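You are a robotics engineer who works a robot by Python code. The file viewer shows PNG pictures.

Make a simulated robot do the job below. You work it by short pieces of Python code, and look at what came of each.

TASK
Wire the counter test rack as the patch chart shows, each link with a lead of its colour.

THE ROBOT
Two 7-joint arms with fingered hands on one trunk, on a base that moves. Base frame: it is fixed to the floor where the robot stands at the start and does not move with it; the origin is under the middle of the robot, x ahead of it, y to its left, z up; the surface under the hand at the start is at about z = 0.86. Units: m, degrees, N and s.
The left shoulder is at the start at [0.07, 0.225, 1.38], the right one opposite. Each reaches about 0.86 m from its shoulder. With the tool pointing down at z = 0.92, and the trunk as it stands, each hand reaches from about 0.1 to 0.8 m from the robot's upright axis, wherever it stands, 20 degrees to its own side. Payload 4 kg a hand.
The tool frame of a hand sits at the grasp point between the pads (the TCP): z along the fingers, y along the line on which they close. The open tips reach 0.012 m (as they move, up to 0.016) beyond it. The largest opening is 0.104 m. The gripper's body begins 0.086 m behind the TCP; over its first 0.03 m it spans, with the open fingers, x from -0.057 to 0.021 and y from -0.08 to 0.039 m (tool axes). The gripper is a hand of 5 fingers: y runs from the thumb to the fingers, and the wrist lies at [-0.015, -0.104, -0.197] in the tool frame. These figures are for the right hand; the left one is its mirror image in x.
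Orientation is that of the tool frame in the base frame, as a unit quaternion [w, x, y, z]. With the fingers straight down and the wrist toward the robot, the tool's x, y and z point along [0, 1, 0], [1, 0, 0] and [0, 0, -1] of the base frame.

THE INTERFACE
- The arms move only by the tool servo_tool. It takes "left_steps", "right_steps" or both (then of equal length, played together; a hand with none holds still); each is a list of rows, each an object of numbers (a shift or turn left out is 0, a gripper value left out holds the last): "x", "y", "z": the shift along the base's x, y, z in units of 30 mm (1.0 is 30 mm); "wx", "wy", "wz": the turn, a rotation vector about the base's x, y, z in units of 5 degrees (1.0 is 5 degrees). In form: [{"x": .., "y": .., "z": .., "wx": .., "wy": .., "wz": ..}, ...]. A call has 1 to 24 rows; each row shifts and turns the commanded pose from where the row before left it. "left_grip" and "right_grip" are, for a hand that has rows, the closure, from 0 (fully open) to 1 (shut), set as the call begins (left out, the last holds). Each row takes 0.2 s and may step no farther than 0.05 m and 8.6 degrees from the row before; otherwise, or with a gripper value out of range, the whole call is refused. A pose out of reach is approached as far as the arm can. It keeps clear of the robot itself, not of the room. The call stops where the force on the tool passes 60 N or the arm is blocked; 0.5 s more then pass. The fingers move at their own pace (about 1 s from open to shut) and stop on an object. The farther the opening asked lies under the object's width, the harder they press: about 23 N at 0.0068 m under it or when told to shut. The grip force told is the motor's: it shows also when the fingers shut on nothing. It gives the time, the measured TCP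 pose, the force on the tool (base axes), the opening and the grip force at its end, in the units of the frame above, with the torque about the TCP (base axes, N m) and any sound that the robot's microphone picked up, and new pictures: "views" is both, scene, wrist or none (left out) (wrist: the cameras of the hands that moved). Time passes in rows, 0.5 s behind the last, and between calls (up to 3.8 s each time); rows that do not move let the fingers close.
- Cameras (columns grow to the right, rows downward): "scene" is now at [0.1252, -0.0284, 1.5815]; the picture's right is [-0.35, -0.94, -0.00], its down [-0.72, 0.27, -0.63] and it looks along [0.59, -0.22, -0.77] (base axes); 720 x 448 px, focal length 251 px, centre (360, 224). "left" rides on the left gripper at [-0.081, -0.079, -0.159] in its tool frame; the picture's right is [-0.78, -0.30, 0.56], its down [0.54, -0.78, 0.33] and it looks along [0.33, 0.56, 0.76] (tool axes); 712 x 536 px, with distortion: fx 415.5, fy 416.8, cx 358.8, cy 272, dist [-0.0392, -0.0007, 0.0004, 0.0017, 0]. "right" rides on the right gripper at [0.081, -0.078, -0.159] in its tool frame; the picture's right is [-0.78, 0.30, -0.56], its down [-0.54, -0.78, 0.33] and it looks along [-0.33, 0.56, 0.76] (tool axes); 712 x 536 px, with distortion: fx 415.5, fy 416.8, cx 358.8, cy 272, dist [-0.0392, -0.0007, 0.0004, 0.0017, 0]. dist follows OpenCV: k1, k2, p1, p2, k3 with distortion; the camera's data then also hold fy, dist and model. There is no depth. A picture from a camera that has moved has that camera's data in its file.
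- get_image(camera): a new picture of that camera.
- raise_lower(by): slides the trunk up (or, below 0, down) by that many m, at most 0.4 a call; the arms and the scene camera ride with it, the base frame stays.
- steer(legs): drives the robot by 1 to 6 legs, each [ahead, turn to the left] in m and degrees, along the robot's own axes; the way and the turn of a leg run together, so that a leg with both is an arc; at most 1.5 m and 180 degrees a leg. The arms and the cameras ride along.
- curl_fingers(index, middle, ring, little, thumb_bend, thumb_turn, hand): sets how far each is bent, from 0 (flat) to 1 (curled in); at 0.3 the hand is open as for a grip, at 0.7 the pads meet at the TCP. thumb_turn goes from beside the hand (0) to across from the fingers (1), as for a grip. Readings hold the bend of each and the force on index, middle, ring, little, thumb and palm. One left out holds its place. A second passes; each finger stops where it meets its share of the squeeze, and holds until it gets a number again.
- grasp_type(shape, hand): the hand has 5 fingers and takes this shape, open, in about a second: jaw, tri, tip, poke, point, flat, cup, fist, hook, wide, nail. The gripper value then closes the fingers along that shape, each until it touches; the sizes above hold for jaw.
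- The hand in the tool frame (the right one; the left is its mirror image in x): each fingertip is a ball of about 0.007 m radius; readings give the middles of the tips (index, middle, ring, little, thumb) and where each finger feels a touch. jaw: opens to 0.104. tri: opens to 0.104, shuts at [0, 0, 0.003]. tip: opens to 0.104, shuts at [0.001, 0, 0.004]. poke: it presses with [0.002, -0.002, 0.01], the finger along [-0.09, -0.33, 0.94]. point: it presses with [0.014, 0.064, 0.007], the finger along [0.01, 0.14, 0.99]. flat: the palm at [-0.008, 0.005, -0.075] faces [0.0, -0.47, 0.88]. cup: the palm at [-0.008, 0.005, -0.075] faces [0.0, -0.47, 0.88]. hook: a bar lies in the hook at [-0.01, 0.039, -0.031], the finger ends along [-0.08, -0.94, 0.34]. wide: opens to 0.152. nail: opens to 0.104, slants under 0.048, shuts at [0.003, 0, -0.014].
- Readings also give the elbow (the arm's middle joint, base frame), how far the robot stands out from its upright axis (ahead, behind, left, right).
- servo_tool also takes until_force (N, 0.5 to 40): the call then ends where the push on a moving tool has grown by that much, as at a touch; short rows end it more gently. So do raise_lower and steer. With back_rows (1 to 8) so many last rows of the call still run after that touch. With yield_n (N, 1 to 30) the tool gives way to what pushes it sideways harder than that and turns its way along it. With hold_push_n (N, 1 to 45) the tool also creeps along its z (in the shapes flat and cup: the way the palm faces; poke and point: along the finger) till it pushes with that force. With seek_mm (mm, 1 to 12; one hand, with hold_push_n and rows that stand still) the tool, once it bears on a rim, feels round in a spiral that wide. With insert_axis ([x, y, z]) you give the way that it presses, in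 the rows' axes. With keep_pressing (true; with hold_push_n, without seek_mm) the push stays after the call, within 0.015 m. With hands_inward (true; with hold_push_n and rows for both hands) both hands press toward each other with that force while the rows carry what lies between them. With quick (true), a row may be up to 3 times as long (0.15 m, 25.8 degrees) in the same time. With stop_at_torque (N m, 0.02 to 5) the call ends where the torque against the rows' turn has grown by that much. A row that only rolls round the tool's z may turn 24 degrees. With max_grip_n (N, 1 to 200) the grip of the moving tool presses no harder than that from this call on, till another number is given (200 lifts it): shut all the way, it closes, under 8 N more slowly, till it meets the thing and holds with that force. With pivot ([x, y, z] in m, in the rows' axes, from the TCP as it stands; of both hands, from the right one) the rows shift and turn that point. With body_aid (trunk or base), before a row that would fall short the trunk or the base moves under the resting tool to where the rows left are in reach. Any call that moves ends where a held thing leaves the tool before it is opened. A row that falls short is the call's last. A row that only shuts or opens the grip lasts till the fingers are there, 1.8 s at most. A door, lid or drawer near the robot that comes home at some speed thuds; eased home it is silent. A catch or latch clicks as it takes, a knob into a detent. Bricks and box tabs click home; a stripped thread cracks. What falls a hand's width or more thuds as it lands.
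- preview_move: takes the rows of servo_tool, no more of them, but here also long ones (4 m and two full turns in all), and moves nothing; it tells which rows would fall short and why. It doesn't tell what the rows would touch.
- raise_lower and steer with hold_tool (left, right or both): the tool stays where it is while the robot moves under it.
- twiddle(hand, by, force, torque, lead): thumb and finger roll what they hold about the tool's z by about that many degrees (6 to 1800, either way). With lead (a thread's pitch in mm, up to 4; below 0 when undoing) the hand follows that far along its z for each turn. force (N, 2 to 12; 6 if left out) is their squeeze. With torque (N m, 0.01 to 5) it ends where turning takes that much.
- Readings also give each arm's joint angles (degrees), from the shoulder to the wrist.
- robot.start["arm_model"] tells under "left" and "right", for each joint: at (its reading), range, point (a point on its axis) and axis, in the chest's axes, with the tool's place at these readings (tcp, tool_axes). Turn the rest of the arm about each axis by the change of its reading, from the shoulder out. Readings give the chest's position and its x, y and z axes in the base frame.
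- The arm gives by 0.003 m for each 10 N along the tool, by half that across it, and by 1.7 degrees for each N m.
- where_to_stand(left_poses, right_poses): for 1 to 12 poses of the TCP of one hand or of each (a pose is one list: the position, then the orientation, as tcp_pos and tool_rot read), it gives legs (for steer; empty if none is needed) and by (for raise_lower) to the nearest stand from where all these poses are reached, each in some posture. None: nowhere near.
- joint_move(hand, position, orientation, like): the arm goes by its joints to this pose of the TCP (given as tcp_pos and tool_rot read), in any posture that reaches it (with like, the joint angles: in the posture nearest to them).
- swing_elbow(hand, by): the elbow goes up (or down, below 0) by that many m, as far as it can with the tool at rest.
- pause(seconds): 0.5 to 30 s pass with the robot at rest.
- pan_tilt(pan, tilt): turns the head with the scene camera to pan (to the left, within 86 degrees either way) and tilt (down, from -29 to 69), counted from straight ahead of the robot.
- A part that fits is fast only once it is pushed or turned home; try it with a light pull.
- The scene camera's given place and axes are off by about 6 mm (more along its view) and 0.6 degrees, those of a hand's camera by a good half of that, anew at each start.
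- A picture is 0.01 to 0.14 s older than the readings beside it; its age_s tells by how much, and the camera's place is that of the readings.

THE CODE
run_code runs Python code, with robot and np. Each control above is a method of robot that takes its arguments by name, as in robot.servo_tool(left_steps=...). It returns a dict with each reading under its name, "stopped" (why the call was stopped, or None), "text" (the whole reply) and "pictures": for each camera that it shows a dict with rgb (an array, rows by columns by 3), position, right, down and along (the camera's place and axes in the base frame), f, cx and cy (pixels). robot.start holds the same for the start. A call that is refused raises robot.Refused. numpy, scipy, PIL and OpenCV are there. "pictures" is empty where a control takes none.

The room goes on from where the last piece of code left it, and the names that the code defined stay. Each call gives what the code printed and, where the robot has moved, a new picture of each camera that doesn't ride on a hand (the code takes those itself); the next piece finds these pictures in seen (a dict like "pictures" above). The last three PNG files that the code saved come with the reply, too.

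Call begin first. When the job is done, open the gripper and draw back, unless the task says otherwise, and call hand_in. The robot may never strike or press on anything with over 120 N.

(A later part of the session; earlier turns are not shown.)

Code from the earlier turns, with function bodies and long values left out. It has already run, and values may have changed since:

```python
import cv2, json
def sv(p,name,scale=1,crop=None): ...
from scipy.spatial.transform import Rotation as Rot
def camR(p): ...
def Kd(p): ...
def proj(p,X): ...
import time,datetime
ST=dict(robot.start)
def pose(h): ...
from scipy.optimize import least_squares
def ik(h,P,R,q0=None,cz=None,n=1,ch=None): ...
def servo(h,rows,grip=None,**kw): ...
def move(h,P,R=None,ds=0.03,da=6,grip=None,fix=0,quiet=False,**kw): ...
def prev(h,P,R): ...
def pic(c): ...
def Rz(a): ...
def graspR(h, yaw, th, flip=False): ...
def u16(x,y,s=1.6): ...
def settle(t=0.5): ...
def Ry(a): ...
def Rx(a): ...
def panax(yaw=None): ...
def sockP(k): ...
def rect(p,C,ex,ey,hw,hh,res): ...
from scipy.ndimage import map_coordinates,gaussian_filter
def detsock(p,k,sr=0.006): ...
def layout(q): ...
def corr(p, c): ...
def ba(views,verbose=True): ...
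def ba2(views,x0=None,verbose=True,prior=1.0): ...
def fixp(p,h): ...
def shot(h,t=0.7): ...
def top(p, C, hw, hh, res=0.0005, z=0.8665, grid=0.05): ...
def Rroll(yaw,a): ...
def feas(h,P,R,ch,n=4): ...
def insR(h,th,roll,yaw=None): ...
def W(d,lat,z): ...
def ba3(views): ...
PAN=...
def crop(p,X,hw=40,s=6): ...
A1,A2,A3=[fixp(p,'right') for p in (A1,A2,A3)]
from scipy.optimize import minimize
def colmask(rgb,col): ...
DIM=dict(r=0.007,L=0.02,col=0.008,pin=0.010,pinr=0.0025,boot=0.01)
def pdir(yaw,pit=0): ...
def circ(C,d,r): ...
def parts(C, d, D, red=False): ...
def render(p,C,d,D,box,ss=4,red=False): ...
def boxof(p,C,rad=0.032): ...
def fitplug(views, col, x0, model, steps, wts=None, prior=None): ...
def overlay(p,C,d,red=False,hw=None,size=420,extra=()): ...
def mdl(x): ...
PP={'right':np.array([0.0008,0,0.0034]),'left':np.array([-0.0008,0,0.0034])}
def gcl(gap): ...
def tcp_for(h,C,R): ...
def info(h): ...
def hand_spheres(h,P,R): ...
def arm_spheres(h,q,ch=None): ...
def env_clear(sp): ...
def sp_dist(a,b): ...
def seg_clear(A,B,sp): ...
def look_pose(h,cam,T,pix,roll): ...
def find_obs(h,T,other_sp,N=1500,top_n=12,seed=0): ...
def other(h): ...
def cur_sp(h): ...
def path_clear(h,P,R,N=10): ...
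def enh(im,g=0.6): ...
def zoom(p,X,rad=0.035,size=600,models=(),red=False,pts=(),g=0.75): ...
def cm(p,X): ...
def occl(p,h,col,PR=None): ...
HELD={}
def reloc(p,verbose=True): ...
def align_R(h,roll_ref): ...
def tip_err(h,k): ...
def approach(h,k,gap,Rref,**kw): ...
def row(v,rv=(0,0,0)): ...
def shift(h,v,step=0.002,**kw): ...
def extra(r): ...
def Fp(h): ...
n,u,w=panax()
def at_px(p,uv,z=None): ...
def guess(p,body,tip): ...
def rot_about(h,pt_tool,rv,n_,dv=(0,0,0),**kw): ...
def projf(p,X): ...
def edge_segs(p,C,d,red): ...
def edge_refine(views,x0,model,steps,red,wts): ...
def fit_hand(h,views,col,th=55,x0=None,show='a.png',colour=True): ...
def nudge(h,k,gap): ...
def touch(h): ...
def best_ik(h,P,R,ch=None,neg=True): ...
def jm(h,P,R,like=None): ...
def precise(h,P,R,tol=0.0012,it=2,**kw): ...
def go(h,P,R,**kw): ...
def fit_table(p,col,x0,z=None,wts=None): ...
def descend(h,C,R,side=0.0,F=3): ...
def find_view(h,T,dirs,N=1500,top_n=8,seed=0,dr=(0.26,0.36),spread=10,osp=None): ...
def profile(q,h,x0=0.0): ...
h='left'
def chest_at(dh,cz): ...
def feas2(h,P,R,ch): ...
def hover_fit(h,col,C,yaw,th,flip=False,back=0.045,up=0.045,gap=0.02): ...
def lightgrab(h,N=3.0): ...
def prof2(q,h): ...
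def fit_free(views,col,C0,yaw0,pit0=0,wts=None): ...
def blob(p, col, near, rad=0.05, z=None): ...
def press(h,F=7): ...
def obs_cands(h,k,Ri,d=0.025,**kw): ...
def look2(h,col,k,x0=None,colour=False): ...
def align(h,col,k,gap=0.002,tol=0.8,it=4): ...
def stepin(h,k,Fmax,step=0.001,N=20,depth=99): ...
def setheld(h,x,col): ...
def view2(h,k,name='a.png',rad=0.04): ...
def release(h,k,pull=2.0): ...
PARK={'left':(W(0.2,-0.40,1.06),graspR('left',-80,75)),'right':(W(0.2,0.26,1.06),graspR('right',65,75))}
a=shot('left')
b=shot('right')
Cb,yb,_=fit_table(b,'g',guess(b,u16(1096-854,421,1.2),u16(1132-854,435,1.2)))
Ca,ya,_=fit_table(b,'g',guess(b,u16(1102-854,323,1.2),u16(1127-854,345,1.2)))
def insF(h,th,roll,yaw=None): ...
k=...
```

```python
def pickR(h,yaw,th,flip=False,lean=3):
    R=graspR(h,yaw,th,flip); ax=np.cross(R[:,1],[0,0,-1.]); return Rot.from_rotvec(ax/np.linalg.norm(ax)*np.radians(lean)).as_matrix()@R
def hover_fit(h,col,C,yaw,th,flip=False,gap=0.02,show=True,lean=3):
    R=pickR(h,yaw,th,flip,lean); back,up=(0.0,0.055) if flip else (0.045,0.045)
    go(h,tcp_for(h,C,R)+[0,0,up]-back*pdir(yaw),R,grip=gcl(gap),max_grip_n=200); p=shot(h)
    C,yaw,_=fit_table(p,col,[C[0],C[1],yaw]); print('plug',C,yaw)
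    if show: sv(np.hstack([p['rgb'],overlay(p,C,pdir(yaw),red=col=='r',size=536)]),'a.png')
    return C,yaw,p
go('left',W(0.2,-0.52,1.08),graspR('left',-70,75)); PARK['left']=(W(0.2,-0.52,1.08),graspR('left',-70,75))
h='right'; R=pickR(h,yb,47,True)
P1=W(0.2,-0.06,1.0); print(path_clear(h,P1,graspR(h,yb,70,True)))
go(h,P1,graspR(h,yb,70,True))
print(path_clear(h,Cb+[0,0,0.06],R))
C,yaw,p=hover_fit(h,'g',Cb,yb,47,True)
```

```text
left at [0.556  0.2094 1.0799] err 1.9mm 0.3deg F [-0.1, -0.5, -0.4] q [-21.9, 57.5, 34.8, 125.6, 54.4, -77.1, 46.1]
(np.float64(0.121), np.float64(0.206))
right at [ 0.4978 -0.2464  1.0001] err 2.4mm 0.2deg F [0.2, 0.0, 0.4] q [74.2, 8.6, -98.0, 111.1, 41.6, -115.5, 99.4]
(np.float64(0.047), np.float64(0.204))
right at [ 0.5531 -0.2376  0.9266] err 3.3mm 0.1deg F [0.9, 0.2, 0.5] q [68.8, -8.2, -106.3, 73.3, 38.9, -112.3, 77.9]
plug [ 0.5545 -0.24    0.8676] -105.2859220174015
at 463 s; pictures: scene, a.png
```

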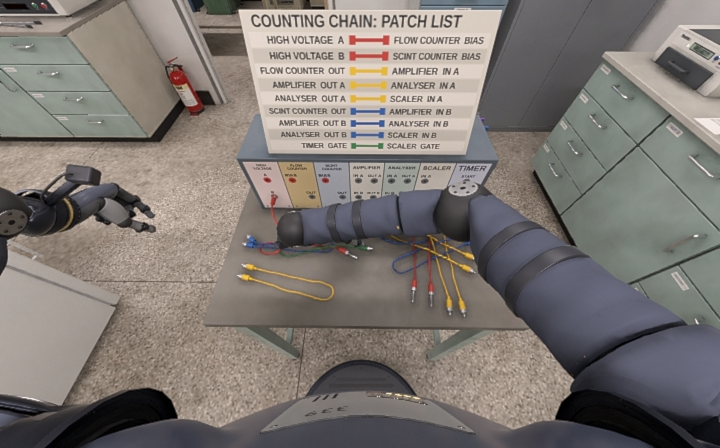

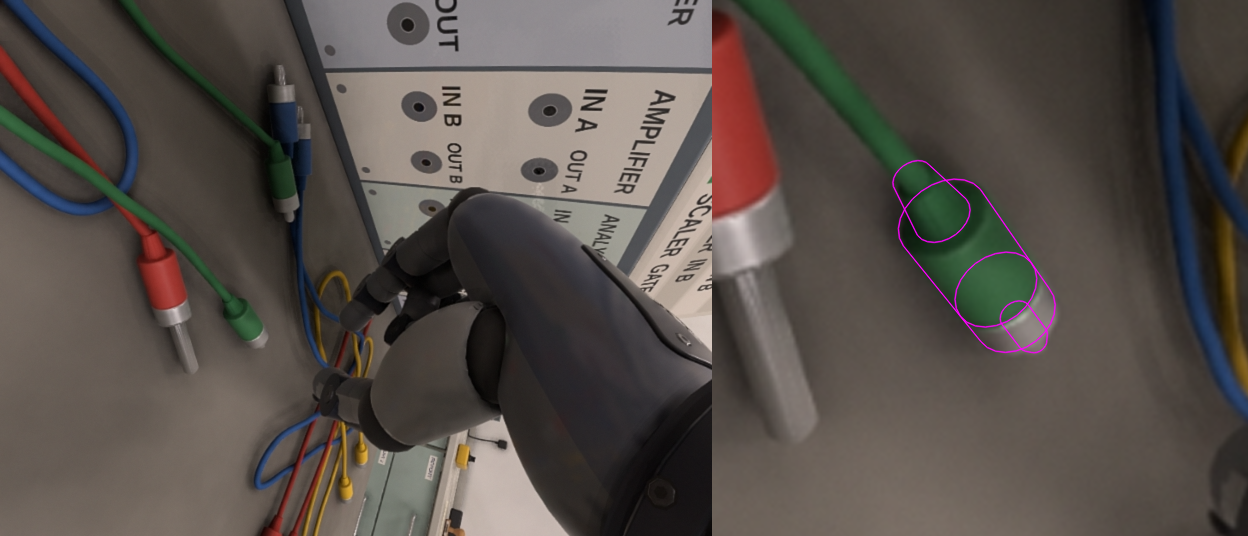

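```python
print(env_clear(cur_sp(h)[6:]),ST['right_elbow'])
def descend(h,C,R,side=0.0,F=3):
    P=tcp_for(h,C,R)+R[:,1]*side
    precise(h,P+[0,0,0.02],R)
    r=shift(h,[0,0,-0.012],0.003,until_force=F)
    if not r['stopped']: r=shift(h,[0,0,-0.012],0.0015,until_force=F)
    settle(); print('down: off',np.round((pose(h)[0]-P)*1000,1),ST[h+'_mean force'],touch(h))
def press(h,F=7):
    for i in range(6):
        f=ST[h+'_mean force'][2]
        if f>F-1.0: break
        servo(h,[row([0,0,-min(0.002,max(0.001,(F-f)/2500))])]+[{}]*3)
    print('press',ST[h+'_mean force'],pose(h)[0],touch(h))
def grab(h,C,R,side=0.0,F=7,lift=0.035):
    descend(h,C,R,side); press(h,F)
    if pose(h)[0][2]>0.8745: print('TOO HIGH'); return False
    servo(h,[{}]*5,grip=1.0,max_grip_n=5); print('closed',ST[h+'_finger_gap'],ST[h+'_finger_force'],touch(h))
    shift(h,[0,0,0.008],0.003); servo(h,[{}]*2,grip=1.0,max_grip_n=200)
    shift(h,[0,0,lift-0.008],0.008); settle(); info(h); return True
R=pickR(h,yaw,47,True); ok=grab(h,C,R)
p=shot(h); P_,R_=pose(h); sv(np.hstack([p['rgb'],overlay(p,P_+R_@PP[h],pdir(yaw),size=536)]),'a.png')
```

```text
0.1708711344133586 [0.4232, -0.3752, 1.1874]
STOP: stopped in row 8 (right hand): the force on the tool changed by as much as was asked; the commanded pose now lies on the row's line, as far along as the tool got
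down: off [ 0.1 -0.4  0.5] [0.32, -0.03, 0.27] None
press [-0.69, -0.53, 7.33] [ 0.5539 -0.2389  0.8715]  [[0.0027, 0.0192, 0.0123], -, -, -, -]
closed 0.0073 5.1  [[0.0018, 0.0129, 0.0098], -, -, -, [0.0014, -0.0057, 0.0041]]
right P [ 0.5546 -0.2383  0.9023] gap 0.0077 grip 10.4 F [-0.2, 0.35, -0.12] T [0.0, -0.02, 0.0] ff [9.7, 0.1, 0.0, 0.0, 10.1, 0.1] tips [0.0008, 0.0115, 0.0028] [0.0004, -0.0117, 0.003] ['right_touch: [[0.0018, 0.0071, 0.0048], -, -, -, [0.0012, -0.0066, 0.0039]]']
at 478 s; pictures: scene, a.png
```

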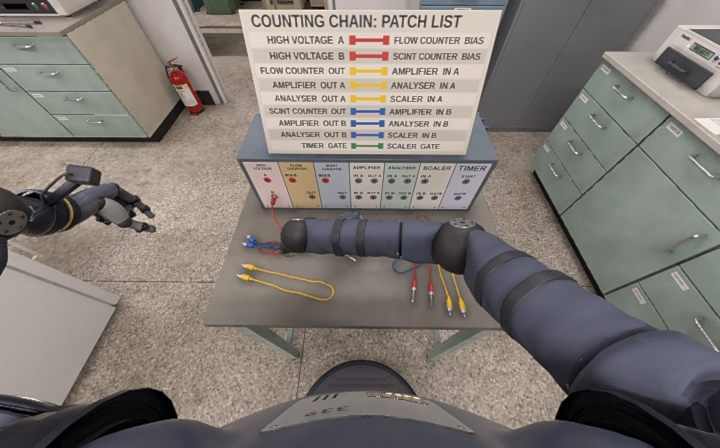

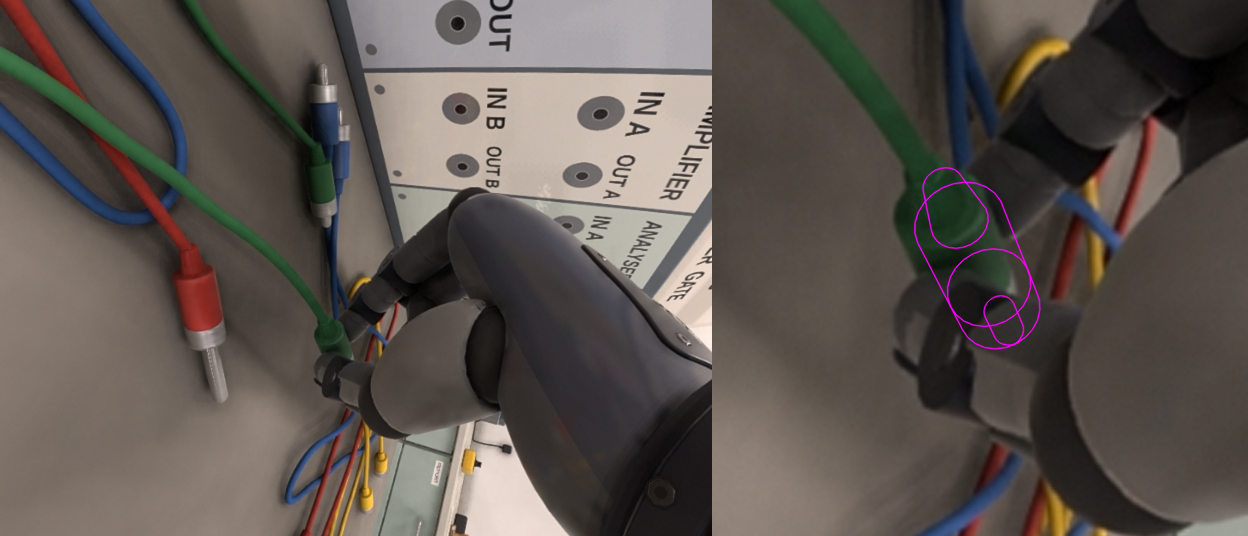

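```python
k='TG'; Ri=insF(h,47,0)
go(h,W(0.16,-0.03,0.945),graspR(h,-85,47,True),ds=0.015,da=4)
go(h,W(0.14,0.10,0.945),graspR(h,-45,47,True),ds=0.015,da=4)
go(h,W(0.07,0.206,0.93),Ri,ds=0.015,da=4); settle(); info(h)
cand=obs_cands(h,k,Ri,0.025,top_n=8)
```

```text
right at [ 0.5299 -0.2836  0.9474] err 3.1mm 0.3deg F [-0.5, 0.6, 0.1] q [62.7, 9.1, -101.1, 102.1, 15.6, -114.1, 63.8]
right at [ 0.5349 -0.4121  0.9432] err 2.9mm 0.2deg F [-0.2, -0.4, -0.5] q [76.4, 47.7, -121.0, 125.0, -4.6, -65.8, 48.6]
right at [ 0.5865 -0.5304  0.9319] err 3.4mm 0.4deg F [0.2, 0.5, -0.1] q [76.2, 67.1, -113.7, 97.5, -18.7, 9.8, 32.9]
right P [ 0.5866 -0.5306  0.9318] gap 0.0079 grip 10.6 F [-0.05, 0.08, -0.38] T [0.04, -0.02, -0.01] ff [9.9, 0.0, 0.0, 0.1, 9.9, 0.0] tips [0.0008, 0.0115, 0.0028] [-0.0005, -0.0116, 0.0027] ['right_touch: [[0.0017, 0.0075, 0.0053], -, -, -, [0.0012, -0.0054, 0.004]]']
3.84 [ 0.5737 -0.4103  1.0124] [  0.3   11.97   4.99 103.69] [ 50.  13. -73.  69. -41.  45. -17.] (np.float64(-0.015), np.float64(0.05)) every row is in reach
4.0 [ 0.5396 -0.378   0.9822] [  0.33  12.85   2.45 110.6 ] [ 50.  18. -77.  74. -44.  49. -19.] (np.float64(-0.001), np.float64(0.08)) every row is in reach
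4.12 [ 0.5948 -0.3688  1.0199] [  0.34  11.41   3.62 105.7 ] [ 44.  20. -67.  77. -41.  40. -22.] (np.float64(-0.011), np.float64(0.094)) every row is in reach
4.21 [ 0.6099 -0.4233  1.0255] [  0.3   13.22  10.01 100.49] [ 55.  14. -78.  74. -45.  28.  -2.] (np.float64(-0.008), np.float64(0.051)) every row is in reach
4.27 [ 0.6202 -0.371   1.0419] [ 0.33 16.45  4.53 85.39] [ 38.  17. -58.  79. -42.  33.  -8.] (np.float64(0.041), np.float64(0.104)) every row is in reach
4.32 [ 0.5661 -0.409   1.0192] [ 0.31 23.77  3.74 74.97] [ 45.  14. -69.  73. -32.  42.   4.] (np.float64(0.044), np.float64(0.054)) every row is in reach
4.4 [ 0.5917 -0.4141  1.0404] [ 0.31 17.38  9.46 96.09] [ 50.  16. -74.  80. -44.  27.  -4.] (np.float64(0.063), np.float64(0.061)) every row is in reach
4.41 [ 0.5709 -0.4136  1.0528] [  0.31  12.22  12.97 116.82] [ 50.  17. -74.  82. -49.  31. -23.] (np.float64(0.004), np.float64(0.062)) every row is in reach
at 485 s; pictures: scene
```

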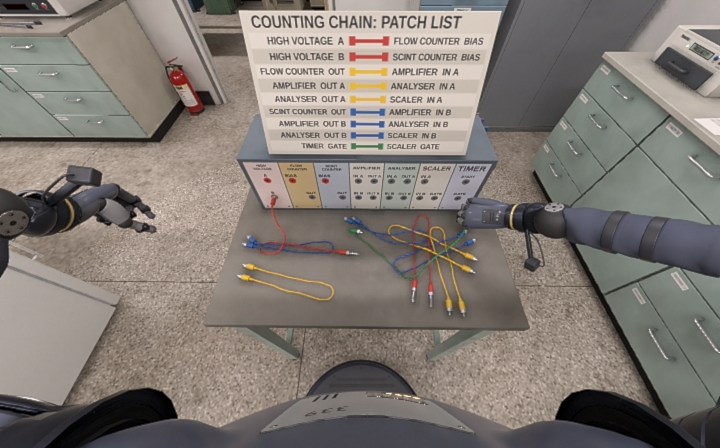

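```python
def fit_hand(h,views,col,th=55,x0=None,show='a.png',colour=True):
    P,R=pose(h); s=1 if h=='right' else -1
    def dvec(a,b): a,b=np.radians([a,b]); return np.array([s*np.sin(a)*np.cos(b),np.sin(b),np.cos(a)*np.cos(b)])
    def dnv(t): return np.sign(t)*np.array([-s*np.cos(np.radians(t)),0,np.sin(np.radians(t))])
    if x0 is None: x0=np.r_[PP[h]+0.002*dnv(th),th,0]
    model=lambda x:(P+R@x[:3],R@dvec(x[3],x[4]),DIM); wts=[occl(p,h,col) for p in views]; st=[1e-3,1e-3,1e-3,3,3]
    x=np.array(x0,float)
    if colour: x,c=fitplug(views,col,x0,model,st,wts=wts,prior=lambda x:np.array([x[1]/0.0005,x[4]/1.0,(x[3]-x0[3])/3]))
    x=edge_refine(views,x,model,st,col=='r',wts)
    setheld(h,x,col); Ct,dt=HELD[h]['C'],HELD[h]['d']
    print('held: C',np.round(Ct*1000,1),'e %.1f'%((Ct-PP[h])@dnv(x[3])*1000),'theta %.1f side %.1f'%(x[3],x[4]))
    if show: sv(np.hstack([zoom(p,P+R@(Ct+dt*(0.012 if col=='r' else 0.003)),rad=0.045 if col=='r' else 0.033,size=400,models=[(P+R@Ct,R@dt)],red=col=='r')[0] for p in views]),show)
    return x
t=cand[6]; go('left',t[1]-0.25*u-0.04*n+[0,0,0.03],t[2]); go('left',t[1],t[2]); OBL=(t[1]-sockP(k),t[2])
q=reloc(shot('left')); a=reloc(shot('right')); fit_hand(h,[a,q],'g',th=-47,show='b.png'); sv(np.hstack([a['rgb'],q['rgb']]),'a.png',0.8)
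```

```text
left at [ 0.5859 -0.1605  1.0698] err 0.7mm 0.3deg F [1.0, -0.4, 0.1] q [34.7, 52.1, -53.3, 100.7, -36.0, 46.7, -8.2]
left at [ 0.5911 -0.4145  1.0406] err 0.7mm 0.3deg F [0.7, 0.7, -0.3] q [46.9, 15.4, -69.1, 79.9, -50.9, 29.8, 0.0]
left reloc 5 [0.1 0.1 0.4] [-0.11  0.04 -0.03] res 0.08
right reloc 10 [-0.3  0.6 -0.7] [0.01 0.05 0.03] res 0.06
held: C [5.4 1.  5.6] e 4.7 theta -48.6 side -3.3
at 496 s; pictures: scene, b.png, a.png
```

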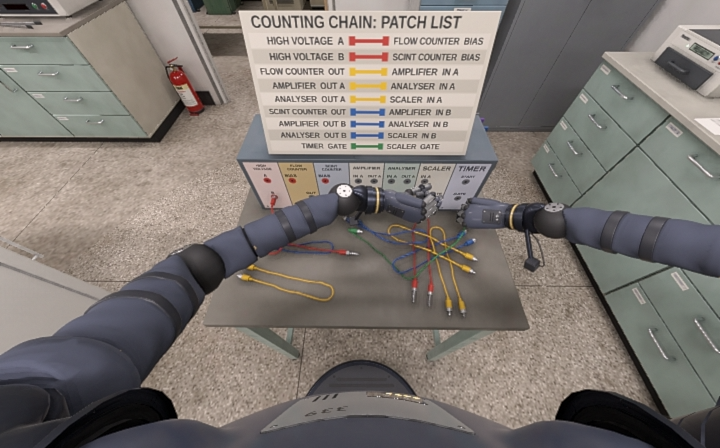

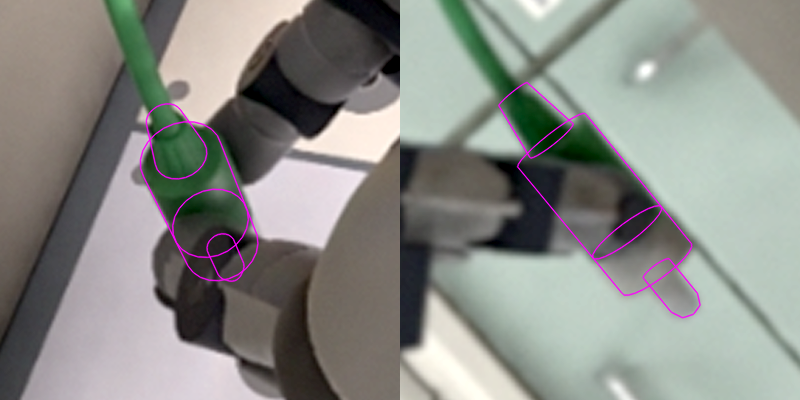

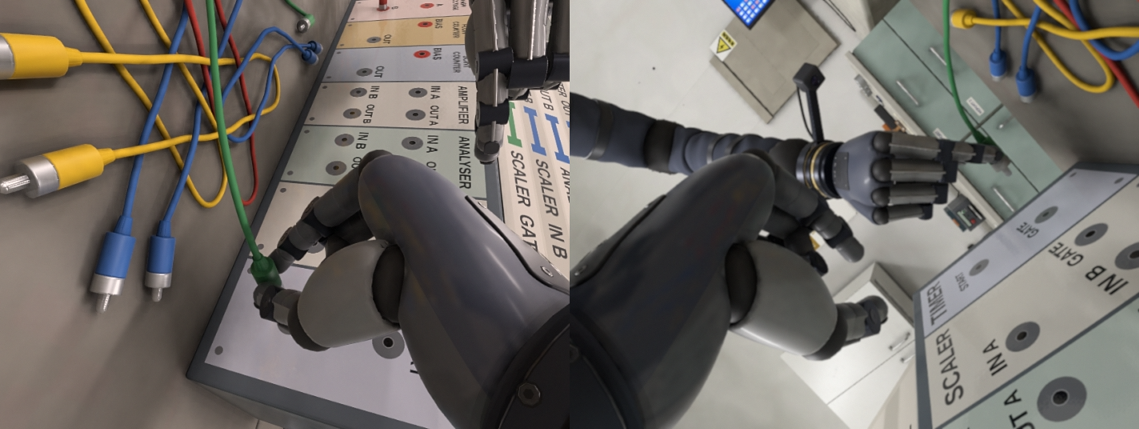

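```python
ZC=0.8622
def cordfit(p,col,C,yaw,half=0.018,wid=0.012):
    for it in range(2):
        d=pdir(yaw); s=np.cross([0,0,1.],d); res=0.0004
        im=rect(p,np.array([C[0],C[1],ZC]),d,s,half,wid,res); m=colmask(im,col); xs=[];ys=[];ws=[]
        for i in range(m.shape[1]):
            c=m[:,i]>0.5; e=np.diff(np.r_[0,c,0].astype(int)); a=np.where(e==1)[0]; b=np.where(e==-1)[0]
            if len(a):
                mid=(a+b-1)/2*res-wid; j=np.argmin(np.abs(mid)+(b-a<4)); xs.append(i*res-half); ys.append(mid[j]); ws.append((b-a)[j]*res)
        k_=least_squares(lambda q:q[0]*np.array(xs)+q[1]-np.array(ys),[0,0],loss='soft_l1',f_scale=0.0005).x
        C=np.array([C[0],C[1],ZC])+s*k_[1]; yaw=yaw+np.degrees(np.arctan(k_[0]))
    print('cord',C,round(yaw,1),'n',len(xs),'/',m.shape[1],'w %.1f'%(np.median(ws)*1000))
    return C,yaw
def mark(p,pts,lines=()):
    im=p['rgb'].copy()
    for X in pts: cv2.circle(im,tuple(np.round(proj(p,X)).astype(int).tolist()),4,(255,0,255),1)
    return im
Cc,yc=cordfit(A1,'y',(0.425,-0.469),-3)
R=graspR(h,yc,47,True)
go(h,W(0.15,0.19,0.94),R,ds=0.015)
go(h,Cc+[0,0,0.065],R,ds=0.015); p=shot(h)
Cc,yc=cordfit(p,'y',Cc,yc)
sv(mark(p,[Cc+s*pdir(yc) for s in(-0.02,0,0.02)]),'a.png')
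```

```text
cord [ 0.425  -0.4695  0.8622] -3.1 n 91 / 91 w 5.2
right at [ 0.5107 -0.5004  0.9404] err 1.2mm 0.2deg F [0.6, 0.6, -0.8] q [79.2, 75.7, -120.1, 112.2, -24.0, 6.5, 31.5]
right at [ 0.4266 -0.4677  0.927 ] err 2.4mm 0.2deg F [-0.5, -0.2, 0.4] q [50.7, 83.6, -100.6, 125.1, -28.2, -1.9, 25.1]
cord [ 0.4252 -0.4656  0.8622] -5.8 n 91 / 91 w 5.2
at 501 s; pictures: scene, a.png
```

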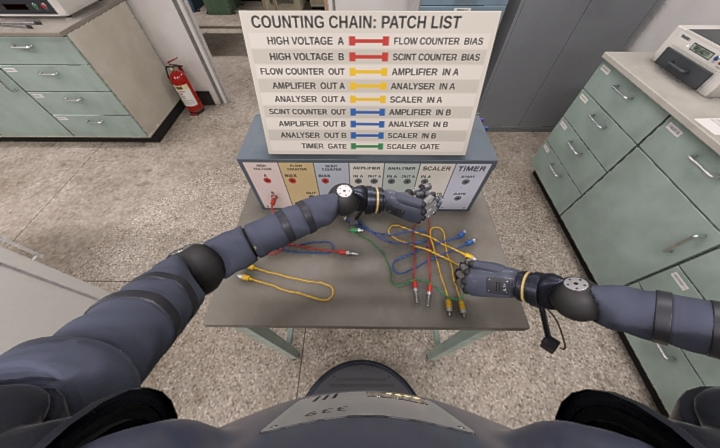

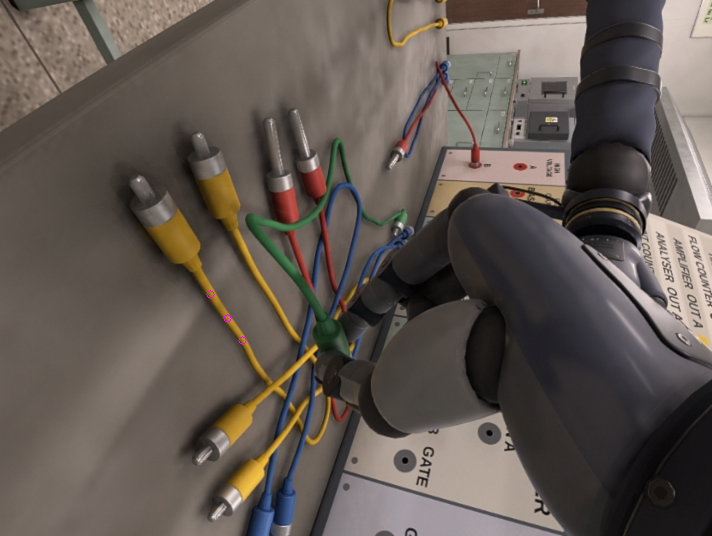

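```python
Cc=np.array([0.432,-0.4686,ZC]); yc=-4
def deepen(h,Cc,yc,th,flip,N=3,zend=0.8722,lean=1.5,log=True):
    R=pickR(h,yc,th,flip,lean); P=tcp_for(h,[Cc[0],Cc[1],0.8668],R)
    precise(h,P+[0,0,0.014],R,ds=0.012)
    servo(h,[{}]*2,grip=1.0,max_grip_n=N+1.5)
    shift(h,[0,0,-0.004],0.002)
    servo(h,[{}]*2,grip=1.0,max_grip_n=N)
    for i in range(14):
        r=servo(h,[row([0,0,-0.0012])]+[{}]*3); F=ST[h+'_mean force'][2]; z=pose(h)[0][2]
        if log: print(i,np.round((pose(h)[0]-P)*1000,1),round(F,1),ST[h+'_finger_force'],touch(h))
        if r['stopped'] or F>11 or (z<zend and F>2): break
    servo(h,[{}]*3,grip=1.0,max_grip_n=6)
    shift(h,[0,0,0.008],0.003); servo(h,[{}]*2,grip=1.0,max_grip_n=200)
    shift(h,[0,0,0.03],0.008); settle(); info(h)
deepen(h,Cc,yc,47,True)
p=shot(h); P_,R_=pose(h); sv(np.hstack([p['rgb'],overlay(p,P_+R_@PP[h],pdir(yc),size=536)]),'a.png')
```

```text
0 [-1.9  2.9  7.7] 0.2 3.4  [[0.0027, 0.0067, 0.0066], -, -, -, [0.0008, -0.0058, 0.0053]]
1 [-0.7  2.3  6.7] 0.6 3.0  [[0.0014, 0.0062, 0.0058], -, -, -, [0.002, -0.0062, 0.0043]]
2 [-1.   2.1  6.2] 0.7 3.3  [[0.0006, 0.0069, 0.0061], -, -, -, [0.002, -0.0058, 0.0055]]
3 [-0.5  3.7  6.4] 1.3 3.2  [[0.0012, 0.0056, 0.0062], -, -, -, [0.0017, -0.0068, 0.0058]]
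4 [-0.9  3.8  6. ] 2.4 2.2  [[0.0018, 0.006, 0.0063], -, -, -, [0.0012, -0.0056, 0.0053]]
5 [0.  1.2 3.2] 5.3 2.9  [[0.0023, 0.0057, 0.006], -, -, -, [0.0, -0.0071, 0.0048]]
6 [0.  1.3 2.9] 7.5 3.4  [[0.0016, 0.0054, 0.0062], -, -, -, [-0.0002, -0.0072, 0.0047]]
7 [0.1 2.6 3.1] 10.2 2.9  [[0.0019, 0.0056, 0.0062], -, -, -, [-0.0005, -0.007, 0.0047]]
8 [0.  2.8 2.7] 12.9 3.2  [[0.0013, 0.0061, 0.0057], -, -, -, [0.0007, -0.0075, 0.0049]]
STOP: stopped in row 4 (right hand): the held thing left the tool; the commanded pose is now the measured one
right P [ 0.4301 -0.4669  0.8969] gap 0.0 grip 18.1 F [0.12, 0.1, -0.02] T [-0.02, 0.01, -0.02] ff [0.0, 0.0, 0.1, 0.0, 0.1, 0.0] tips [0.0021, 0.0005, 0.0016] [-0.0066, -0.0015, -0.0002] []
at 521 s; pictures: scene, a.png
```

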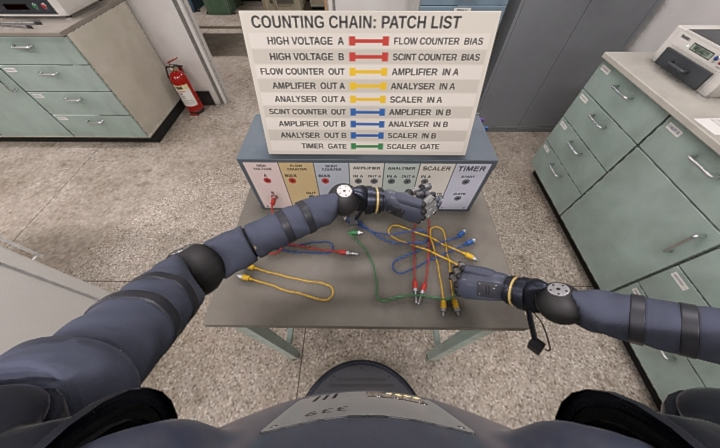

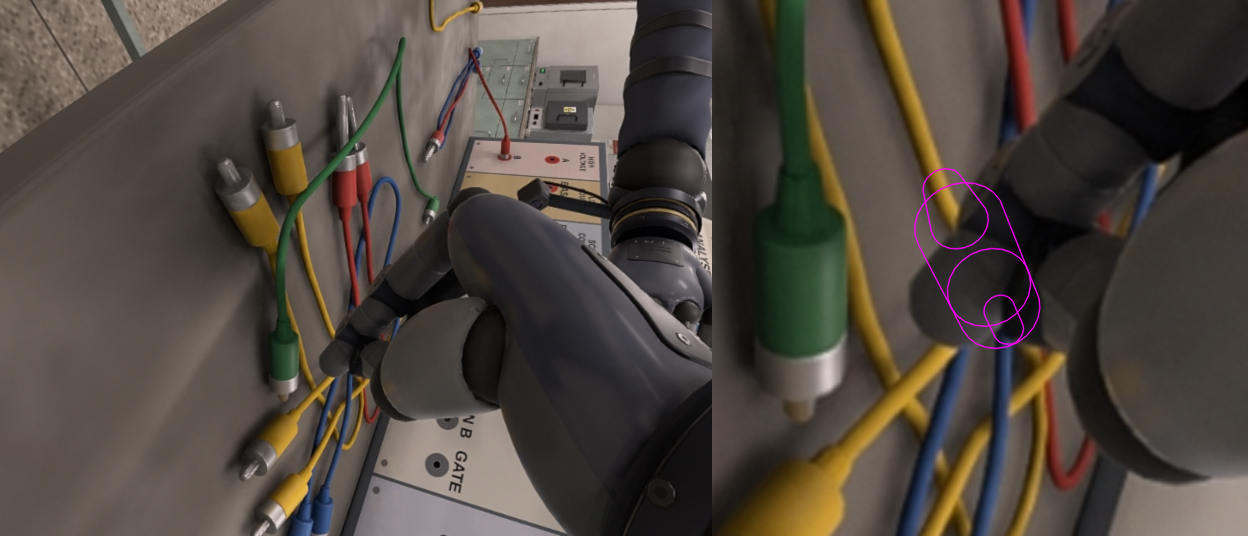

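```python
shift(h,[0,0,0.05],0.012,grip=gcl(0.02),max_grip_n=200)
go(h,W(0.22,0.22,1.0),graspR(h,80,80))
p=shot(h); sv(p,'a.png',1.3)
```

```text
right at [ 0.4388 -0.5211  0.9997] err 1.2mm 0.3deg F [0.3, -0.8, 0.2] q [68.1, 88.7, -95.8, 135.4, 35.5, -45.6, 75.1]
at 527 s; pictures: scene, a.png
```

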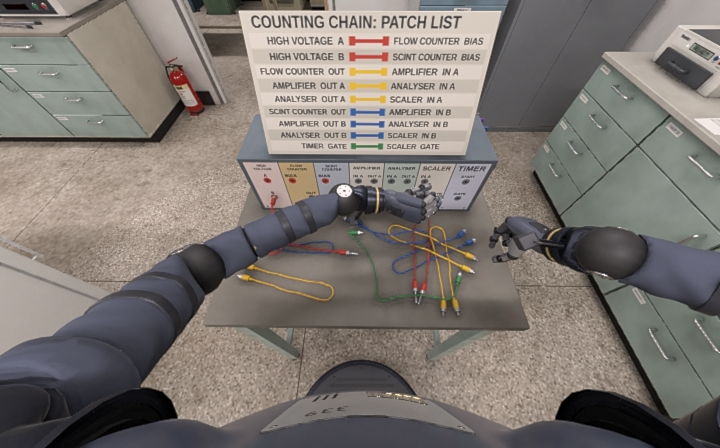

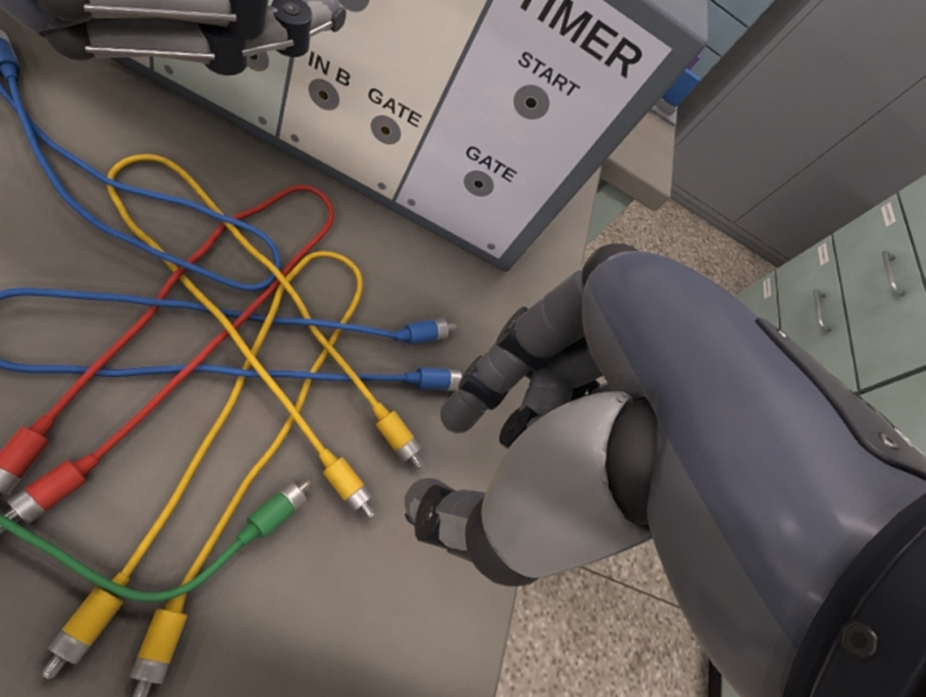

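```python
ZP=0.8668
C,yaw,_=fit_table(p,'g',guess(p,u16(272,514,1.3),u16(309,483,1.3))); print(C,yaw)
print(best_ik(h,C,pickR(h,yaw,55,False,1.5)),best_ik(h,C+[0,0,0.045]-0.045*pdir(yaw),pickR(h,yaw,55,False,1.5)))
go('left',pose('left')[0]-0.2*u,pose('left')[1])
print(prev(h,C+[0,0,0.08],pickR(h,yaw,55,False,1.5)).split('\n')[0])
```

```text
[ 0.4293 -0.4773  0.8668] -35.67651801114215
(np.float64(4.76195196721315), array([  -6.7426,    5.1733,  -25.9525,  109.6679,  -47.4375, -110.238 ,  143.4192])) (np.float64(3.000000000000014), array([ -13.7173,   -2.0004,  -26.315 ,  120.5291,  -59.5174, -112.    ,  134.5161]))
left at [ 0.6197 -0.2153  1.0398] err 1.7mm 0.0deg F [-0.3, 0.4, 0.4] q [38.7, 39.7, -56.3, 88.4, -40.4, 48.0, -8.6]
every row is in reach
at 529 s; pictures: scene
```

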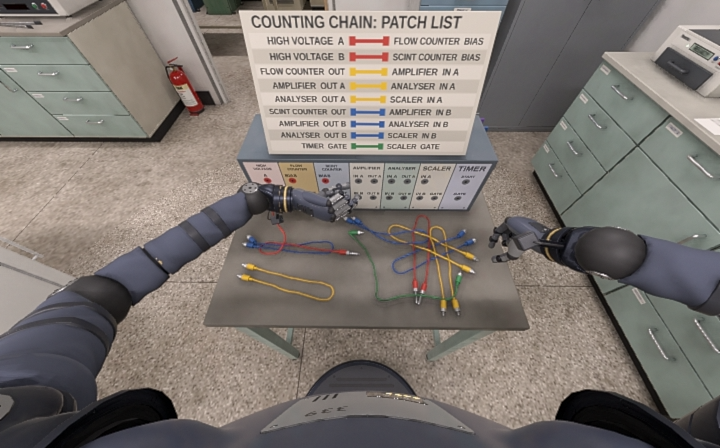

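```python
def grab(h,C,R,side=0.0,F=11,lift=0.04,cap=12):
    descend(h,C,R,side); press(h,F)
    if pose(h)[0][2]>0.8745: print('TOO HIGH'); return False
    servo(h,[{}]*5,grip=1.0,max_grip_n=5); print('closed',ST[h+'_finger_gap'],ST[h+'_finger_force'],touch(h))
    shift(h,[0,0,0.018],0.004); servo(h,[{}]*2,grip=1.0,max_grip_n=cap)
    shift(h,[0,0,lift-0.018],0.008); settle(); info(h); return True
R=pickR(h,-33,55,False,1.5)
go(h,C+[0,0,0.07],R,grip=gcl(0.019))
ok=grab(h,C,R)
p=shot(h); P_,R_=pose(h); sv(np.hstack([p['rgb'],overlay(p,P_+R_@PP[h],pdir(-33),size=536)]),'a.png')
```

```text
right at [ 0.4286 -0.4775  0.936 ] err 1.1mm 0.4deg F [0.1, -0.8, -0.6] q [-7.8, -2.1, -21.3, 121.1, -57.5, -111.1, 125.5]
STOP: stopped in row 4 (right hand): the force on the tool changed by as much as was asked; the commanded pose now lies on the row's line, as far along as the tool got
down: off [1.4 0.1 4.2] [-0.03, 0.08, 0.36] None
press [-0.5, 1.22, 10.55] [ 0.4277 -0.4755  0.8727]  [[-0.0051, 0.017, 0.0107], -, -, -, -]
closed 0.0073 5.4  [[0.0009, 0.0042, 0.0052], -, -, -, [0.0009, -0.0083, 0.0041]]
right P [ 0.428  -0.4746  0.9076] gap 0.005 grip 5.9 F [-0.11, -0.09, -0.28] T [-0.02, -0.02, -0.01] ff [5.7, 0.1, 0.0, 0.1, 5.8, 0.0] tips [0.0016, 0.0096, 0.0048] [0.0, -0.0144, 0.0023] ['right_touch: [[0.0, 0.005, 0.0051], -, -, -, [-0.0003, -0.0082, 0.0039]]']
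at 552 s; pictures: scene, a.png
```

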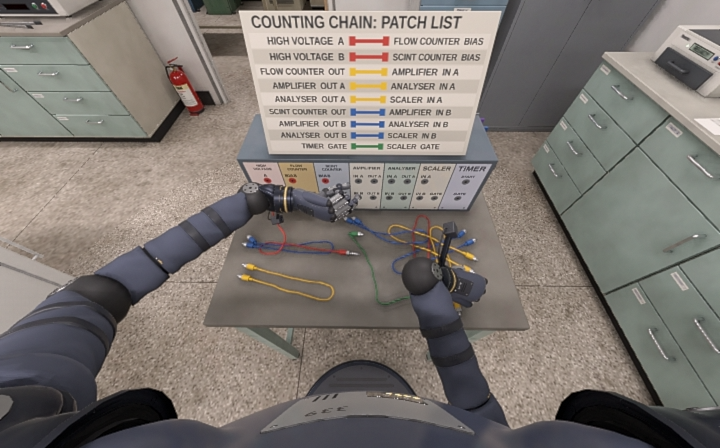

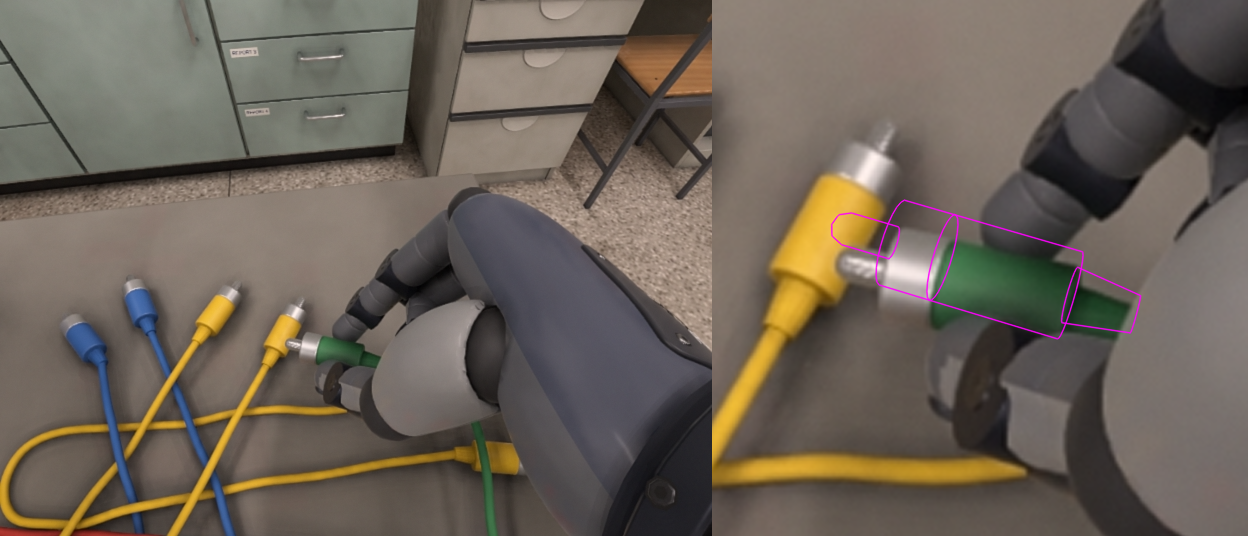

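```python
def place_obs(h,k,Ri,d=0.03,minclr=0.045,via=0.15):
    o=other(h); n,u,w=panax(); T=sockP(k)-d*n; e,qr=ik(h,T,Ri)[0]; osp=arm_spheres(h,qr)+cur_sp(h)[1:]
    cand=find_obs(o,T,osp,N=3000,top_n=25); s=-1 if o=='left' else 1
    good=[t for t in cand if env_clear(hand_spheres(o,t[1],t[2]))>minclr and abs(t[6])<105]
    for t in good:
        Pv=t[1]+s*via*u-0.04*n+[0,0,0.04]
        if min(path_clear(o,Pv,t[2]))>0.035 and 'every row' in prev(o,Pv,t[2]):
            print('obs dist/az/el/roll',np.round(t[3:7],2)); go(o,Pv,t[2],quiet=True); go(o,t[1],t[2],quiet=True); return t
    raise RuntimeError('no observer pose')
def measure(h,col,th=55,show='b.png'):
    q=reloc(shot(other(h)),False); a=reloc(fixp(pic(h),h),False); return fit_hand(h,[a,q],col,th=th,show=show)
Ri=insR(h,55,15); k='TG'
go(h,W(0.16,0.2,0.94),graspR(h,-15,55),ds=0.015,da=4)
go(h,W(0.065,0.206,0.93),Ri,ds=0.015,da=4)
t=place_obs(h,k,Ri); measure(h,'g')
```

```text
right at [ 0.4996 -0.5113  0.9403] err 1.4mm 0.3deg F [-0.7, -0.3, 0.1] q [-1.7, 7.1, -17.2, 119.0, -42.0, -99.8, 114.8]
right at [ 0.5936 -0.5289  0.931 ] err 1.1mm 0.2deg F [-0.9, 1.4, 0.3] q [10.7, 12.4, -10.4, 106.5, -15.8, -91.1, 114.1]
obs dist/az/el/roll [ 0.37 12.21  5.79 95.54]
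held: C [-2.2 -2.6  5.9] e 3.8 theta 55.2 side 11.8
at 559 s; pictures: scene, b.png
```

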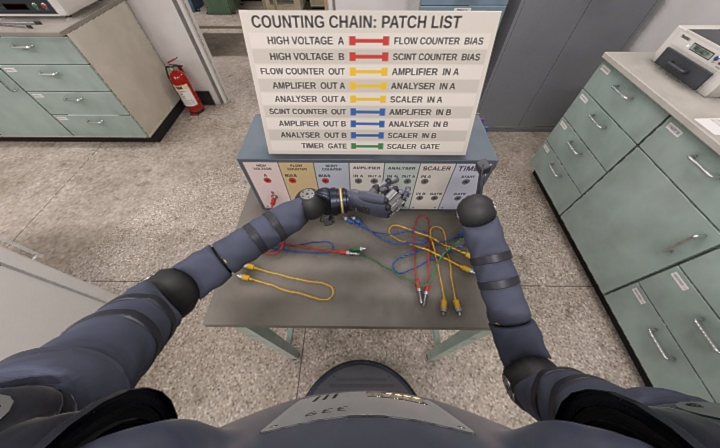

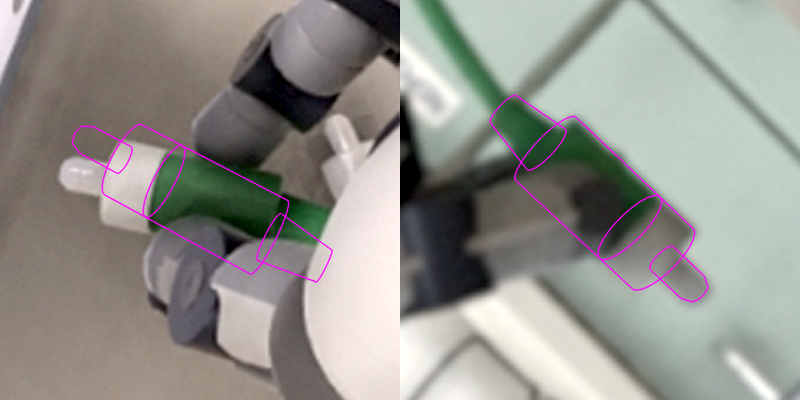

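```python
def touchpts(h):
    t=touch(h)
    if t is None: return None
    L=eval(t.replace('-,','None,').replace(' -]',' None]'))
    return None if L[0] is None or L[4] is None else (np.array(L[0]),np.array(L[4]))
def edge_refine(views,x0,model,steps,red,wts,prior=None,starts=None,nrand=3,ret=False):
    vs=[]
    C,d,_=model(np.array(x0))
    for p,w_ in zip(views,wts):
        q=dict(p); q['_R']=camR(p); q['_K']=Kd(p); X,N=edge_segs(q,C,d,red); uv=projf(q,X.reshape(-1,3))
        q['_ok']=map_coordinates(w_,uv[:,::-1].T,order=1,cval=0).reshape(X.shape[:2]).mean(1)>0.6
        q['_I']=np.sqrt(p['rgb'].astype('f4')+4); q['_Bs']={s:cv2.GaussianBlur(q['_I'],(0,0),s) for s in(2.0,1.0,0.5)}; vs.append(q)
    steps=np.array(steps)
    def sc(x,sig,dl):
        C,d,_=model(x); t=0
        for q in vs:
            if not q['_ok'].any(): continue
            X,N=edge_segs(q,C,d,red); X=X[q['_ok']];N=N[q['_ok']]; uv=projf(q,X.reshape(-1,3)); nn=projf(q,(X+N*1e-4).reshape(-1,3))-uv; nn/=np.linalg.norm(nn,axis=1)[:,None]
            A=(uv+nn*dl)[:,::-1].T; B=(uv-nn*dl)[:,::-1].T; I=q['_Bs'][sig]
            g=np.stack([map_coordinates(I[...,c],A,order=1,mode='nearest')-map_coordinates(I[...,c],B,order=1,mode='nearest') for c in range(3)],-1).reshape(len(X),5,3).mean(1)
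            t+=np.log(0.5+np.linalg.norm(g,axis=1)).sum()
        return -t+(prior(x) if prior else 0)
    def opt(x,sig,dl,sz,fev=250):
        s=minimize(lambda y:sc(x+y*steps,sig,dl),np.zeros(len(x)),method='Nelder-Mead',options=dict(initial_simplex=np.vstack([np.zeros(len(x)),np.eye(len(x))*sz]),xatol=0.03,fatol=0.005,maxfev=fev))
        return x+s.x*steps,s.fun
    rs=np.random.RandomState(0); x0=np.array(x0,float); S=[x0]+[np.array(s,float) for s in(starts or [])]; res=[]
    for s in S: res.append(opt(s,1.0,1.5,0.7)); res.append(opt(opt(s,2.0,2.5,1.0)[0],1.0,1.5,0.6))
    for i in range(nrand):
        xb=min(res,key=lambda t:t[1])[0]; res.append(opt(xb+rs.randn(len(xb))*0.6*steps,1.0,1.5,0.6))
    x,f=opt(min(res,key=lambda t:t[1])[0],0.5,0.9,0.3,350)
    return x
def fit_hand(h,views,col,th=55,x0=None,show='a.png',colour=True):
    P,R=pose(h); s=1 if h=='right' else -1
    def dvec(a,b): a,b=np.radians([a,b]); return np.array([s*np.sin(a)*np.cos(b),np.sin(b),np.cos(a)*np.cos(b)])
    def dnv(t): return np.sign(t)*np.array([-s*np.cos(np.radians(t)),0,np.sin(np.radians(t))])
    tp=touchpts(h); y0=0 if tp is None else (tp[0][1]+tp[1][1])/2
    if x0 is None: x0=np.r_[PP[h]+0.003*dnv(th)+[0,y0,0],th,0]
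    model=lambda x:(P+R@x[:3],R@dvec(x[3],x[4]),DIM); wts=[occl(p,h,col) for p in views]; st=[1e-3,1e-3,1e-3,3,3]
    x0=np.array(x0,float); starts=[]
    if colour:
        xc,c=fitplug(views,col,x0,model,st,wts=wts,prior=lambda x:np.array([(x[1]-y0)/0.0003,x[4]/0.5,(x[3]-x0[3])/2])); starts=[xc,x0+[0,0,0,5,0],x0+[0,0,0,-5,0]]
    x=edge_refine(views,x0,model,st,col=='r',wts,prior=lambda x:0.3*((x[1]-y0)/0.0015)**2+0.3*(x[4]/4)**2,starts=starts,nrand=3 if colour else 1)
    setheld(h,x,col); Ct,dt=HELD[h]['C'],HELD[h]['d']
    print('held: C',np.round(Ct*1000,1),'e %.1f'%((Ct-PP[h])@dnv(x[3])*1000),'theta %.1f side %.1f'%(x[3],x[4]))
    if show: sv(np.hstack([zoom(p,P+R@(Ct+dt*(0.012 if col=='r' else 0.003)),rad=0.045 if col=='r' else 0.033,size=400,models=[(P+R@Ct,R@dt)],red=col=='r')[0] for p in views]),show)
    return x
t0=time.time(); measure(h,'g'); print(time.time()-t0)
```

```text
held: C [-1.1 -1.9  5.3] e 2.7 theta 51.7 side -2.0
8.90373682975769
at 560 s; pictures: scene, b.png
```

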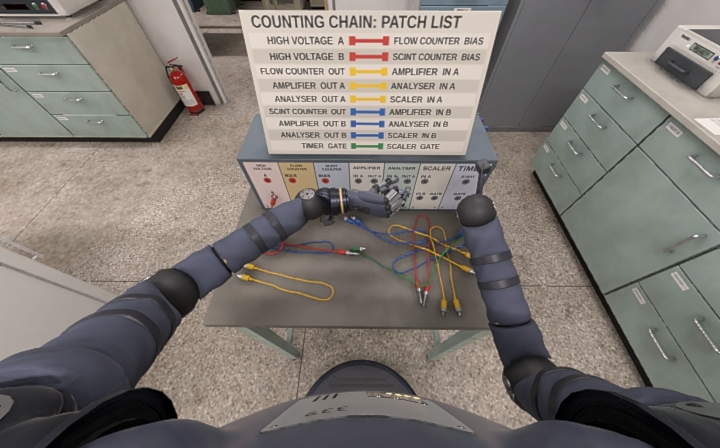

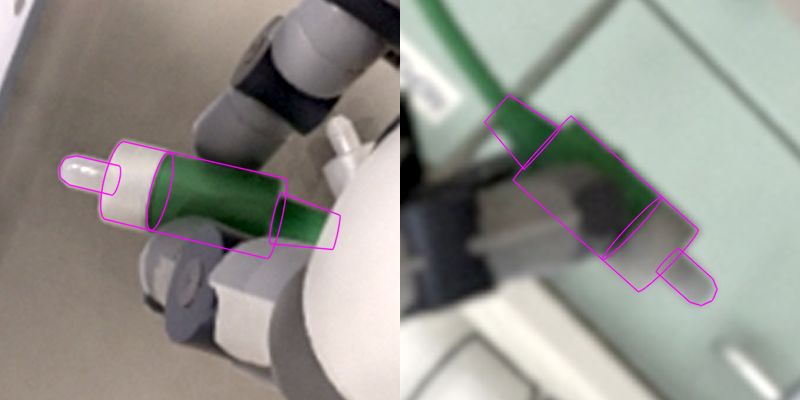

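```python
def look2(h,col,k,x0=None,colour=False,name='a.png'):
    settle(0.5); a=reloc(fixp(pic(h),h),False); b=reloc(fixp(pic(other(h)),other(h)),False)
    fit_hand(h,[a,b],col,x0=HELD[h]['x'] if x0 is None else x0,show=None,colour=colour); e,an=tip_err(h,k); print('  tip in/right/up mm',np.round(e,1),'angle right/up',np.round(an,1))
    P,R=pose(h); red=col=='r'; T=P+R@HELD[h]['tip']; n=panax()[0]
    sv(np.hstack([zoom(p,T-n*(0.025 if red else 0.012),rad=0.05 if red else 0.036,size=400,models=[(P+R@HELD[h]['C'],R@HELD[h]['d'])],red=red,pts=[sockP(k)])[0] for p in (a,b)]),name)
    return a,b
def stepin(h,k,Fmax,step=0.001,N=20,depth=99):
    n=panax()[0]; snap=False; log=[]
    for i in range(N):
        r=servo(h,[row(step*n)]+[{}]*3)
        F=Fp(h); e=tip_err(h,k)[0]; ex=extra(r); snap|=any('snap' in l or 'click' in l for l in ex)
        log.append('%.1f:%.1f%s'%(e[0],-F[0],' '+';'.join(ex) if ex else ''))
        if F[0]<-Fmax or r['stopped'] or e[0]>depth or snap: break
    print('depth:force',' '.join(log),'| lat',np.round(e[1:],1),F,'grip',ST[h+'_finger_force'],touch(h))
    return snap
approach(h,k,0.004,Ri,ds=0.01); a,b=look2(h,'g',k)
if align(h,'g',k)<1.2:
    snap=stepin(h,k,6,0.001,20,12); vs=view2(h,k,'b.png')
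```

```text
right at [ 0.6234 -0.5355  0.9291] err 0.5mm 0.6deg F [0.2, 0.4, 0.4] q [14.5, 12.1, -11.6, 100.3, -17.0, -87.7, 118.1]
held: C [-1.3 -1.5  5.4] e 2.9 theta 51.6 side -1.3
  tip in/right/up mm [-4.2  0.2 -0.8] angle right/up [ 0.2 -0.5]
held: C [-1.6 -1.5  5.1] e 2.8 theta 53.9 side -4.5
  tip in/right/up mm [-1.6 -0.7  0.6] angle right/up [-2.4  2.5]
held: C [-2.6 -1.6  4.7] e 3.1 theta 51.9 side -3.6
  tip in/right/up mm [-2.3  0.5 -0.1] angle right/up [-2.   0.4]
depth:force -2.6:-0.1 -0.7:0.3 -1.0:0.4 0.1:1.5 0.7:2.4 1.5:3.0 2.0:4.1 2.3:4.5 2.8:5.8 3.2:6.9 | lat [-0.4  0.6] [-6.9  0.5 -0.2] grip 12.0  [[0.0, 0.0053, 0.0063], -, -, -, [-0.0005, -0.0077, 0.0053]]
at 574 s; pictures: scene, a.png, b.png
```

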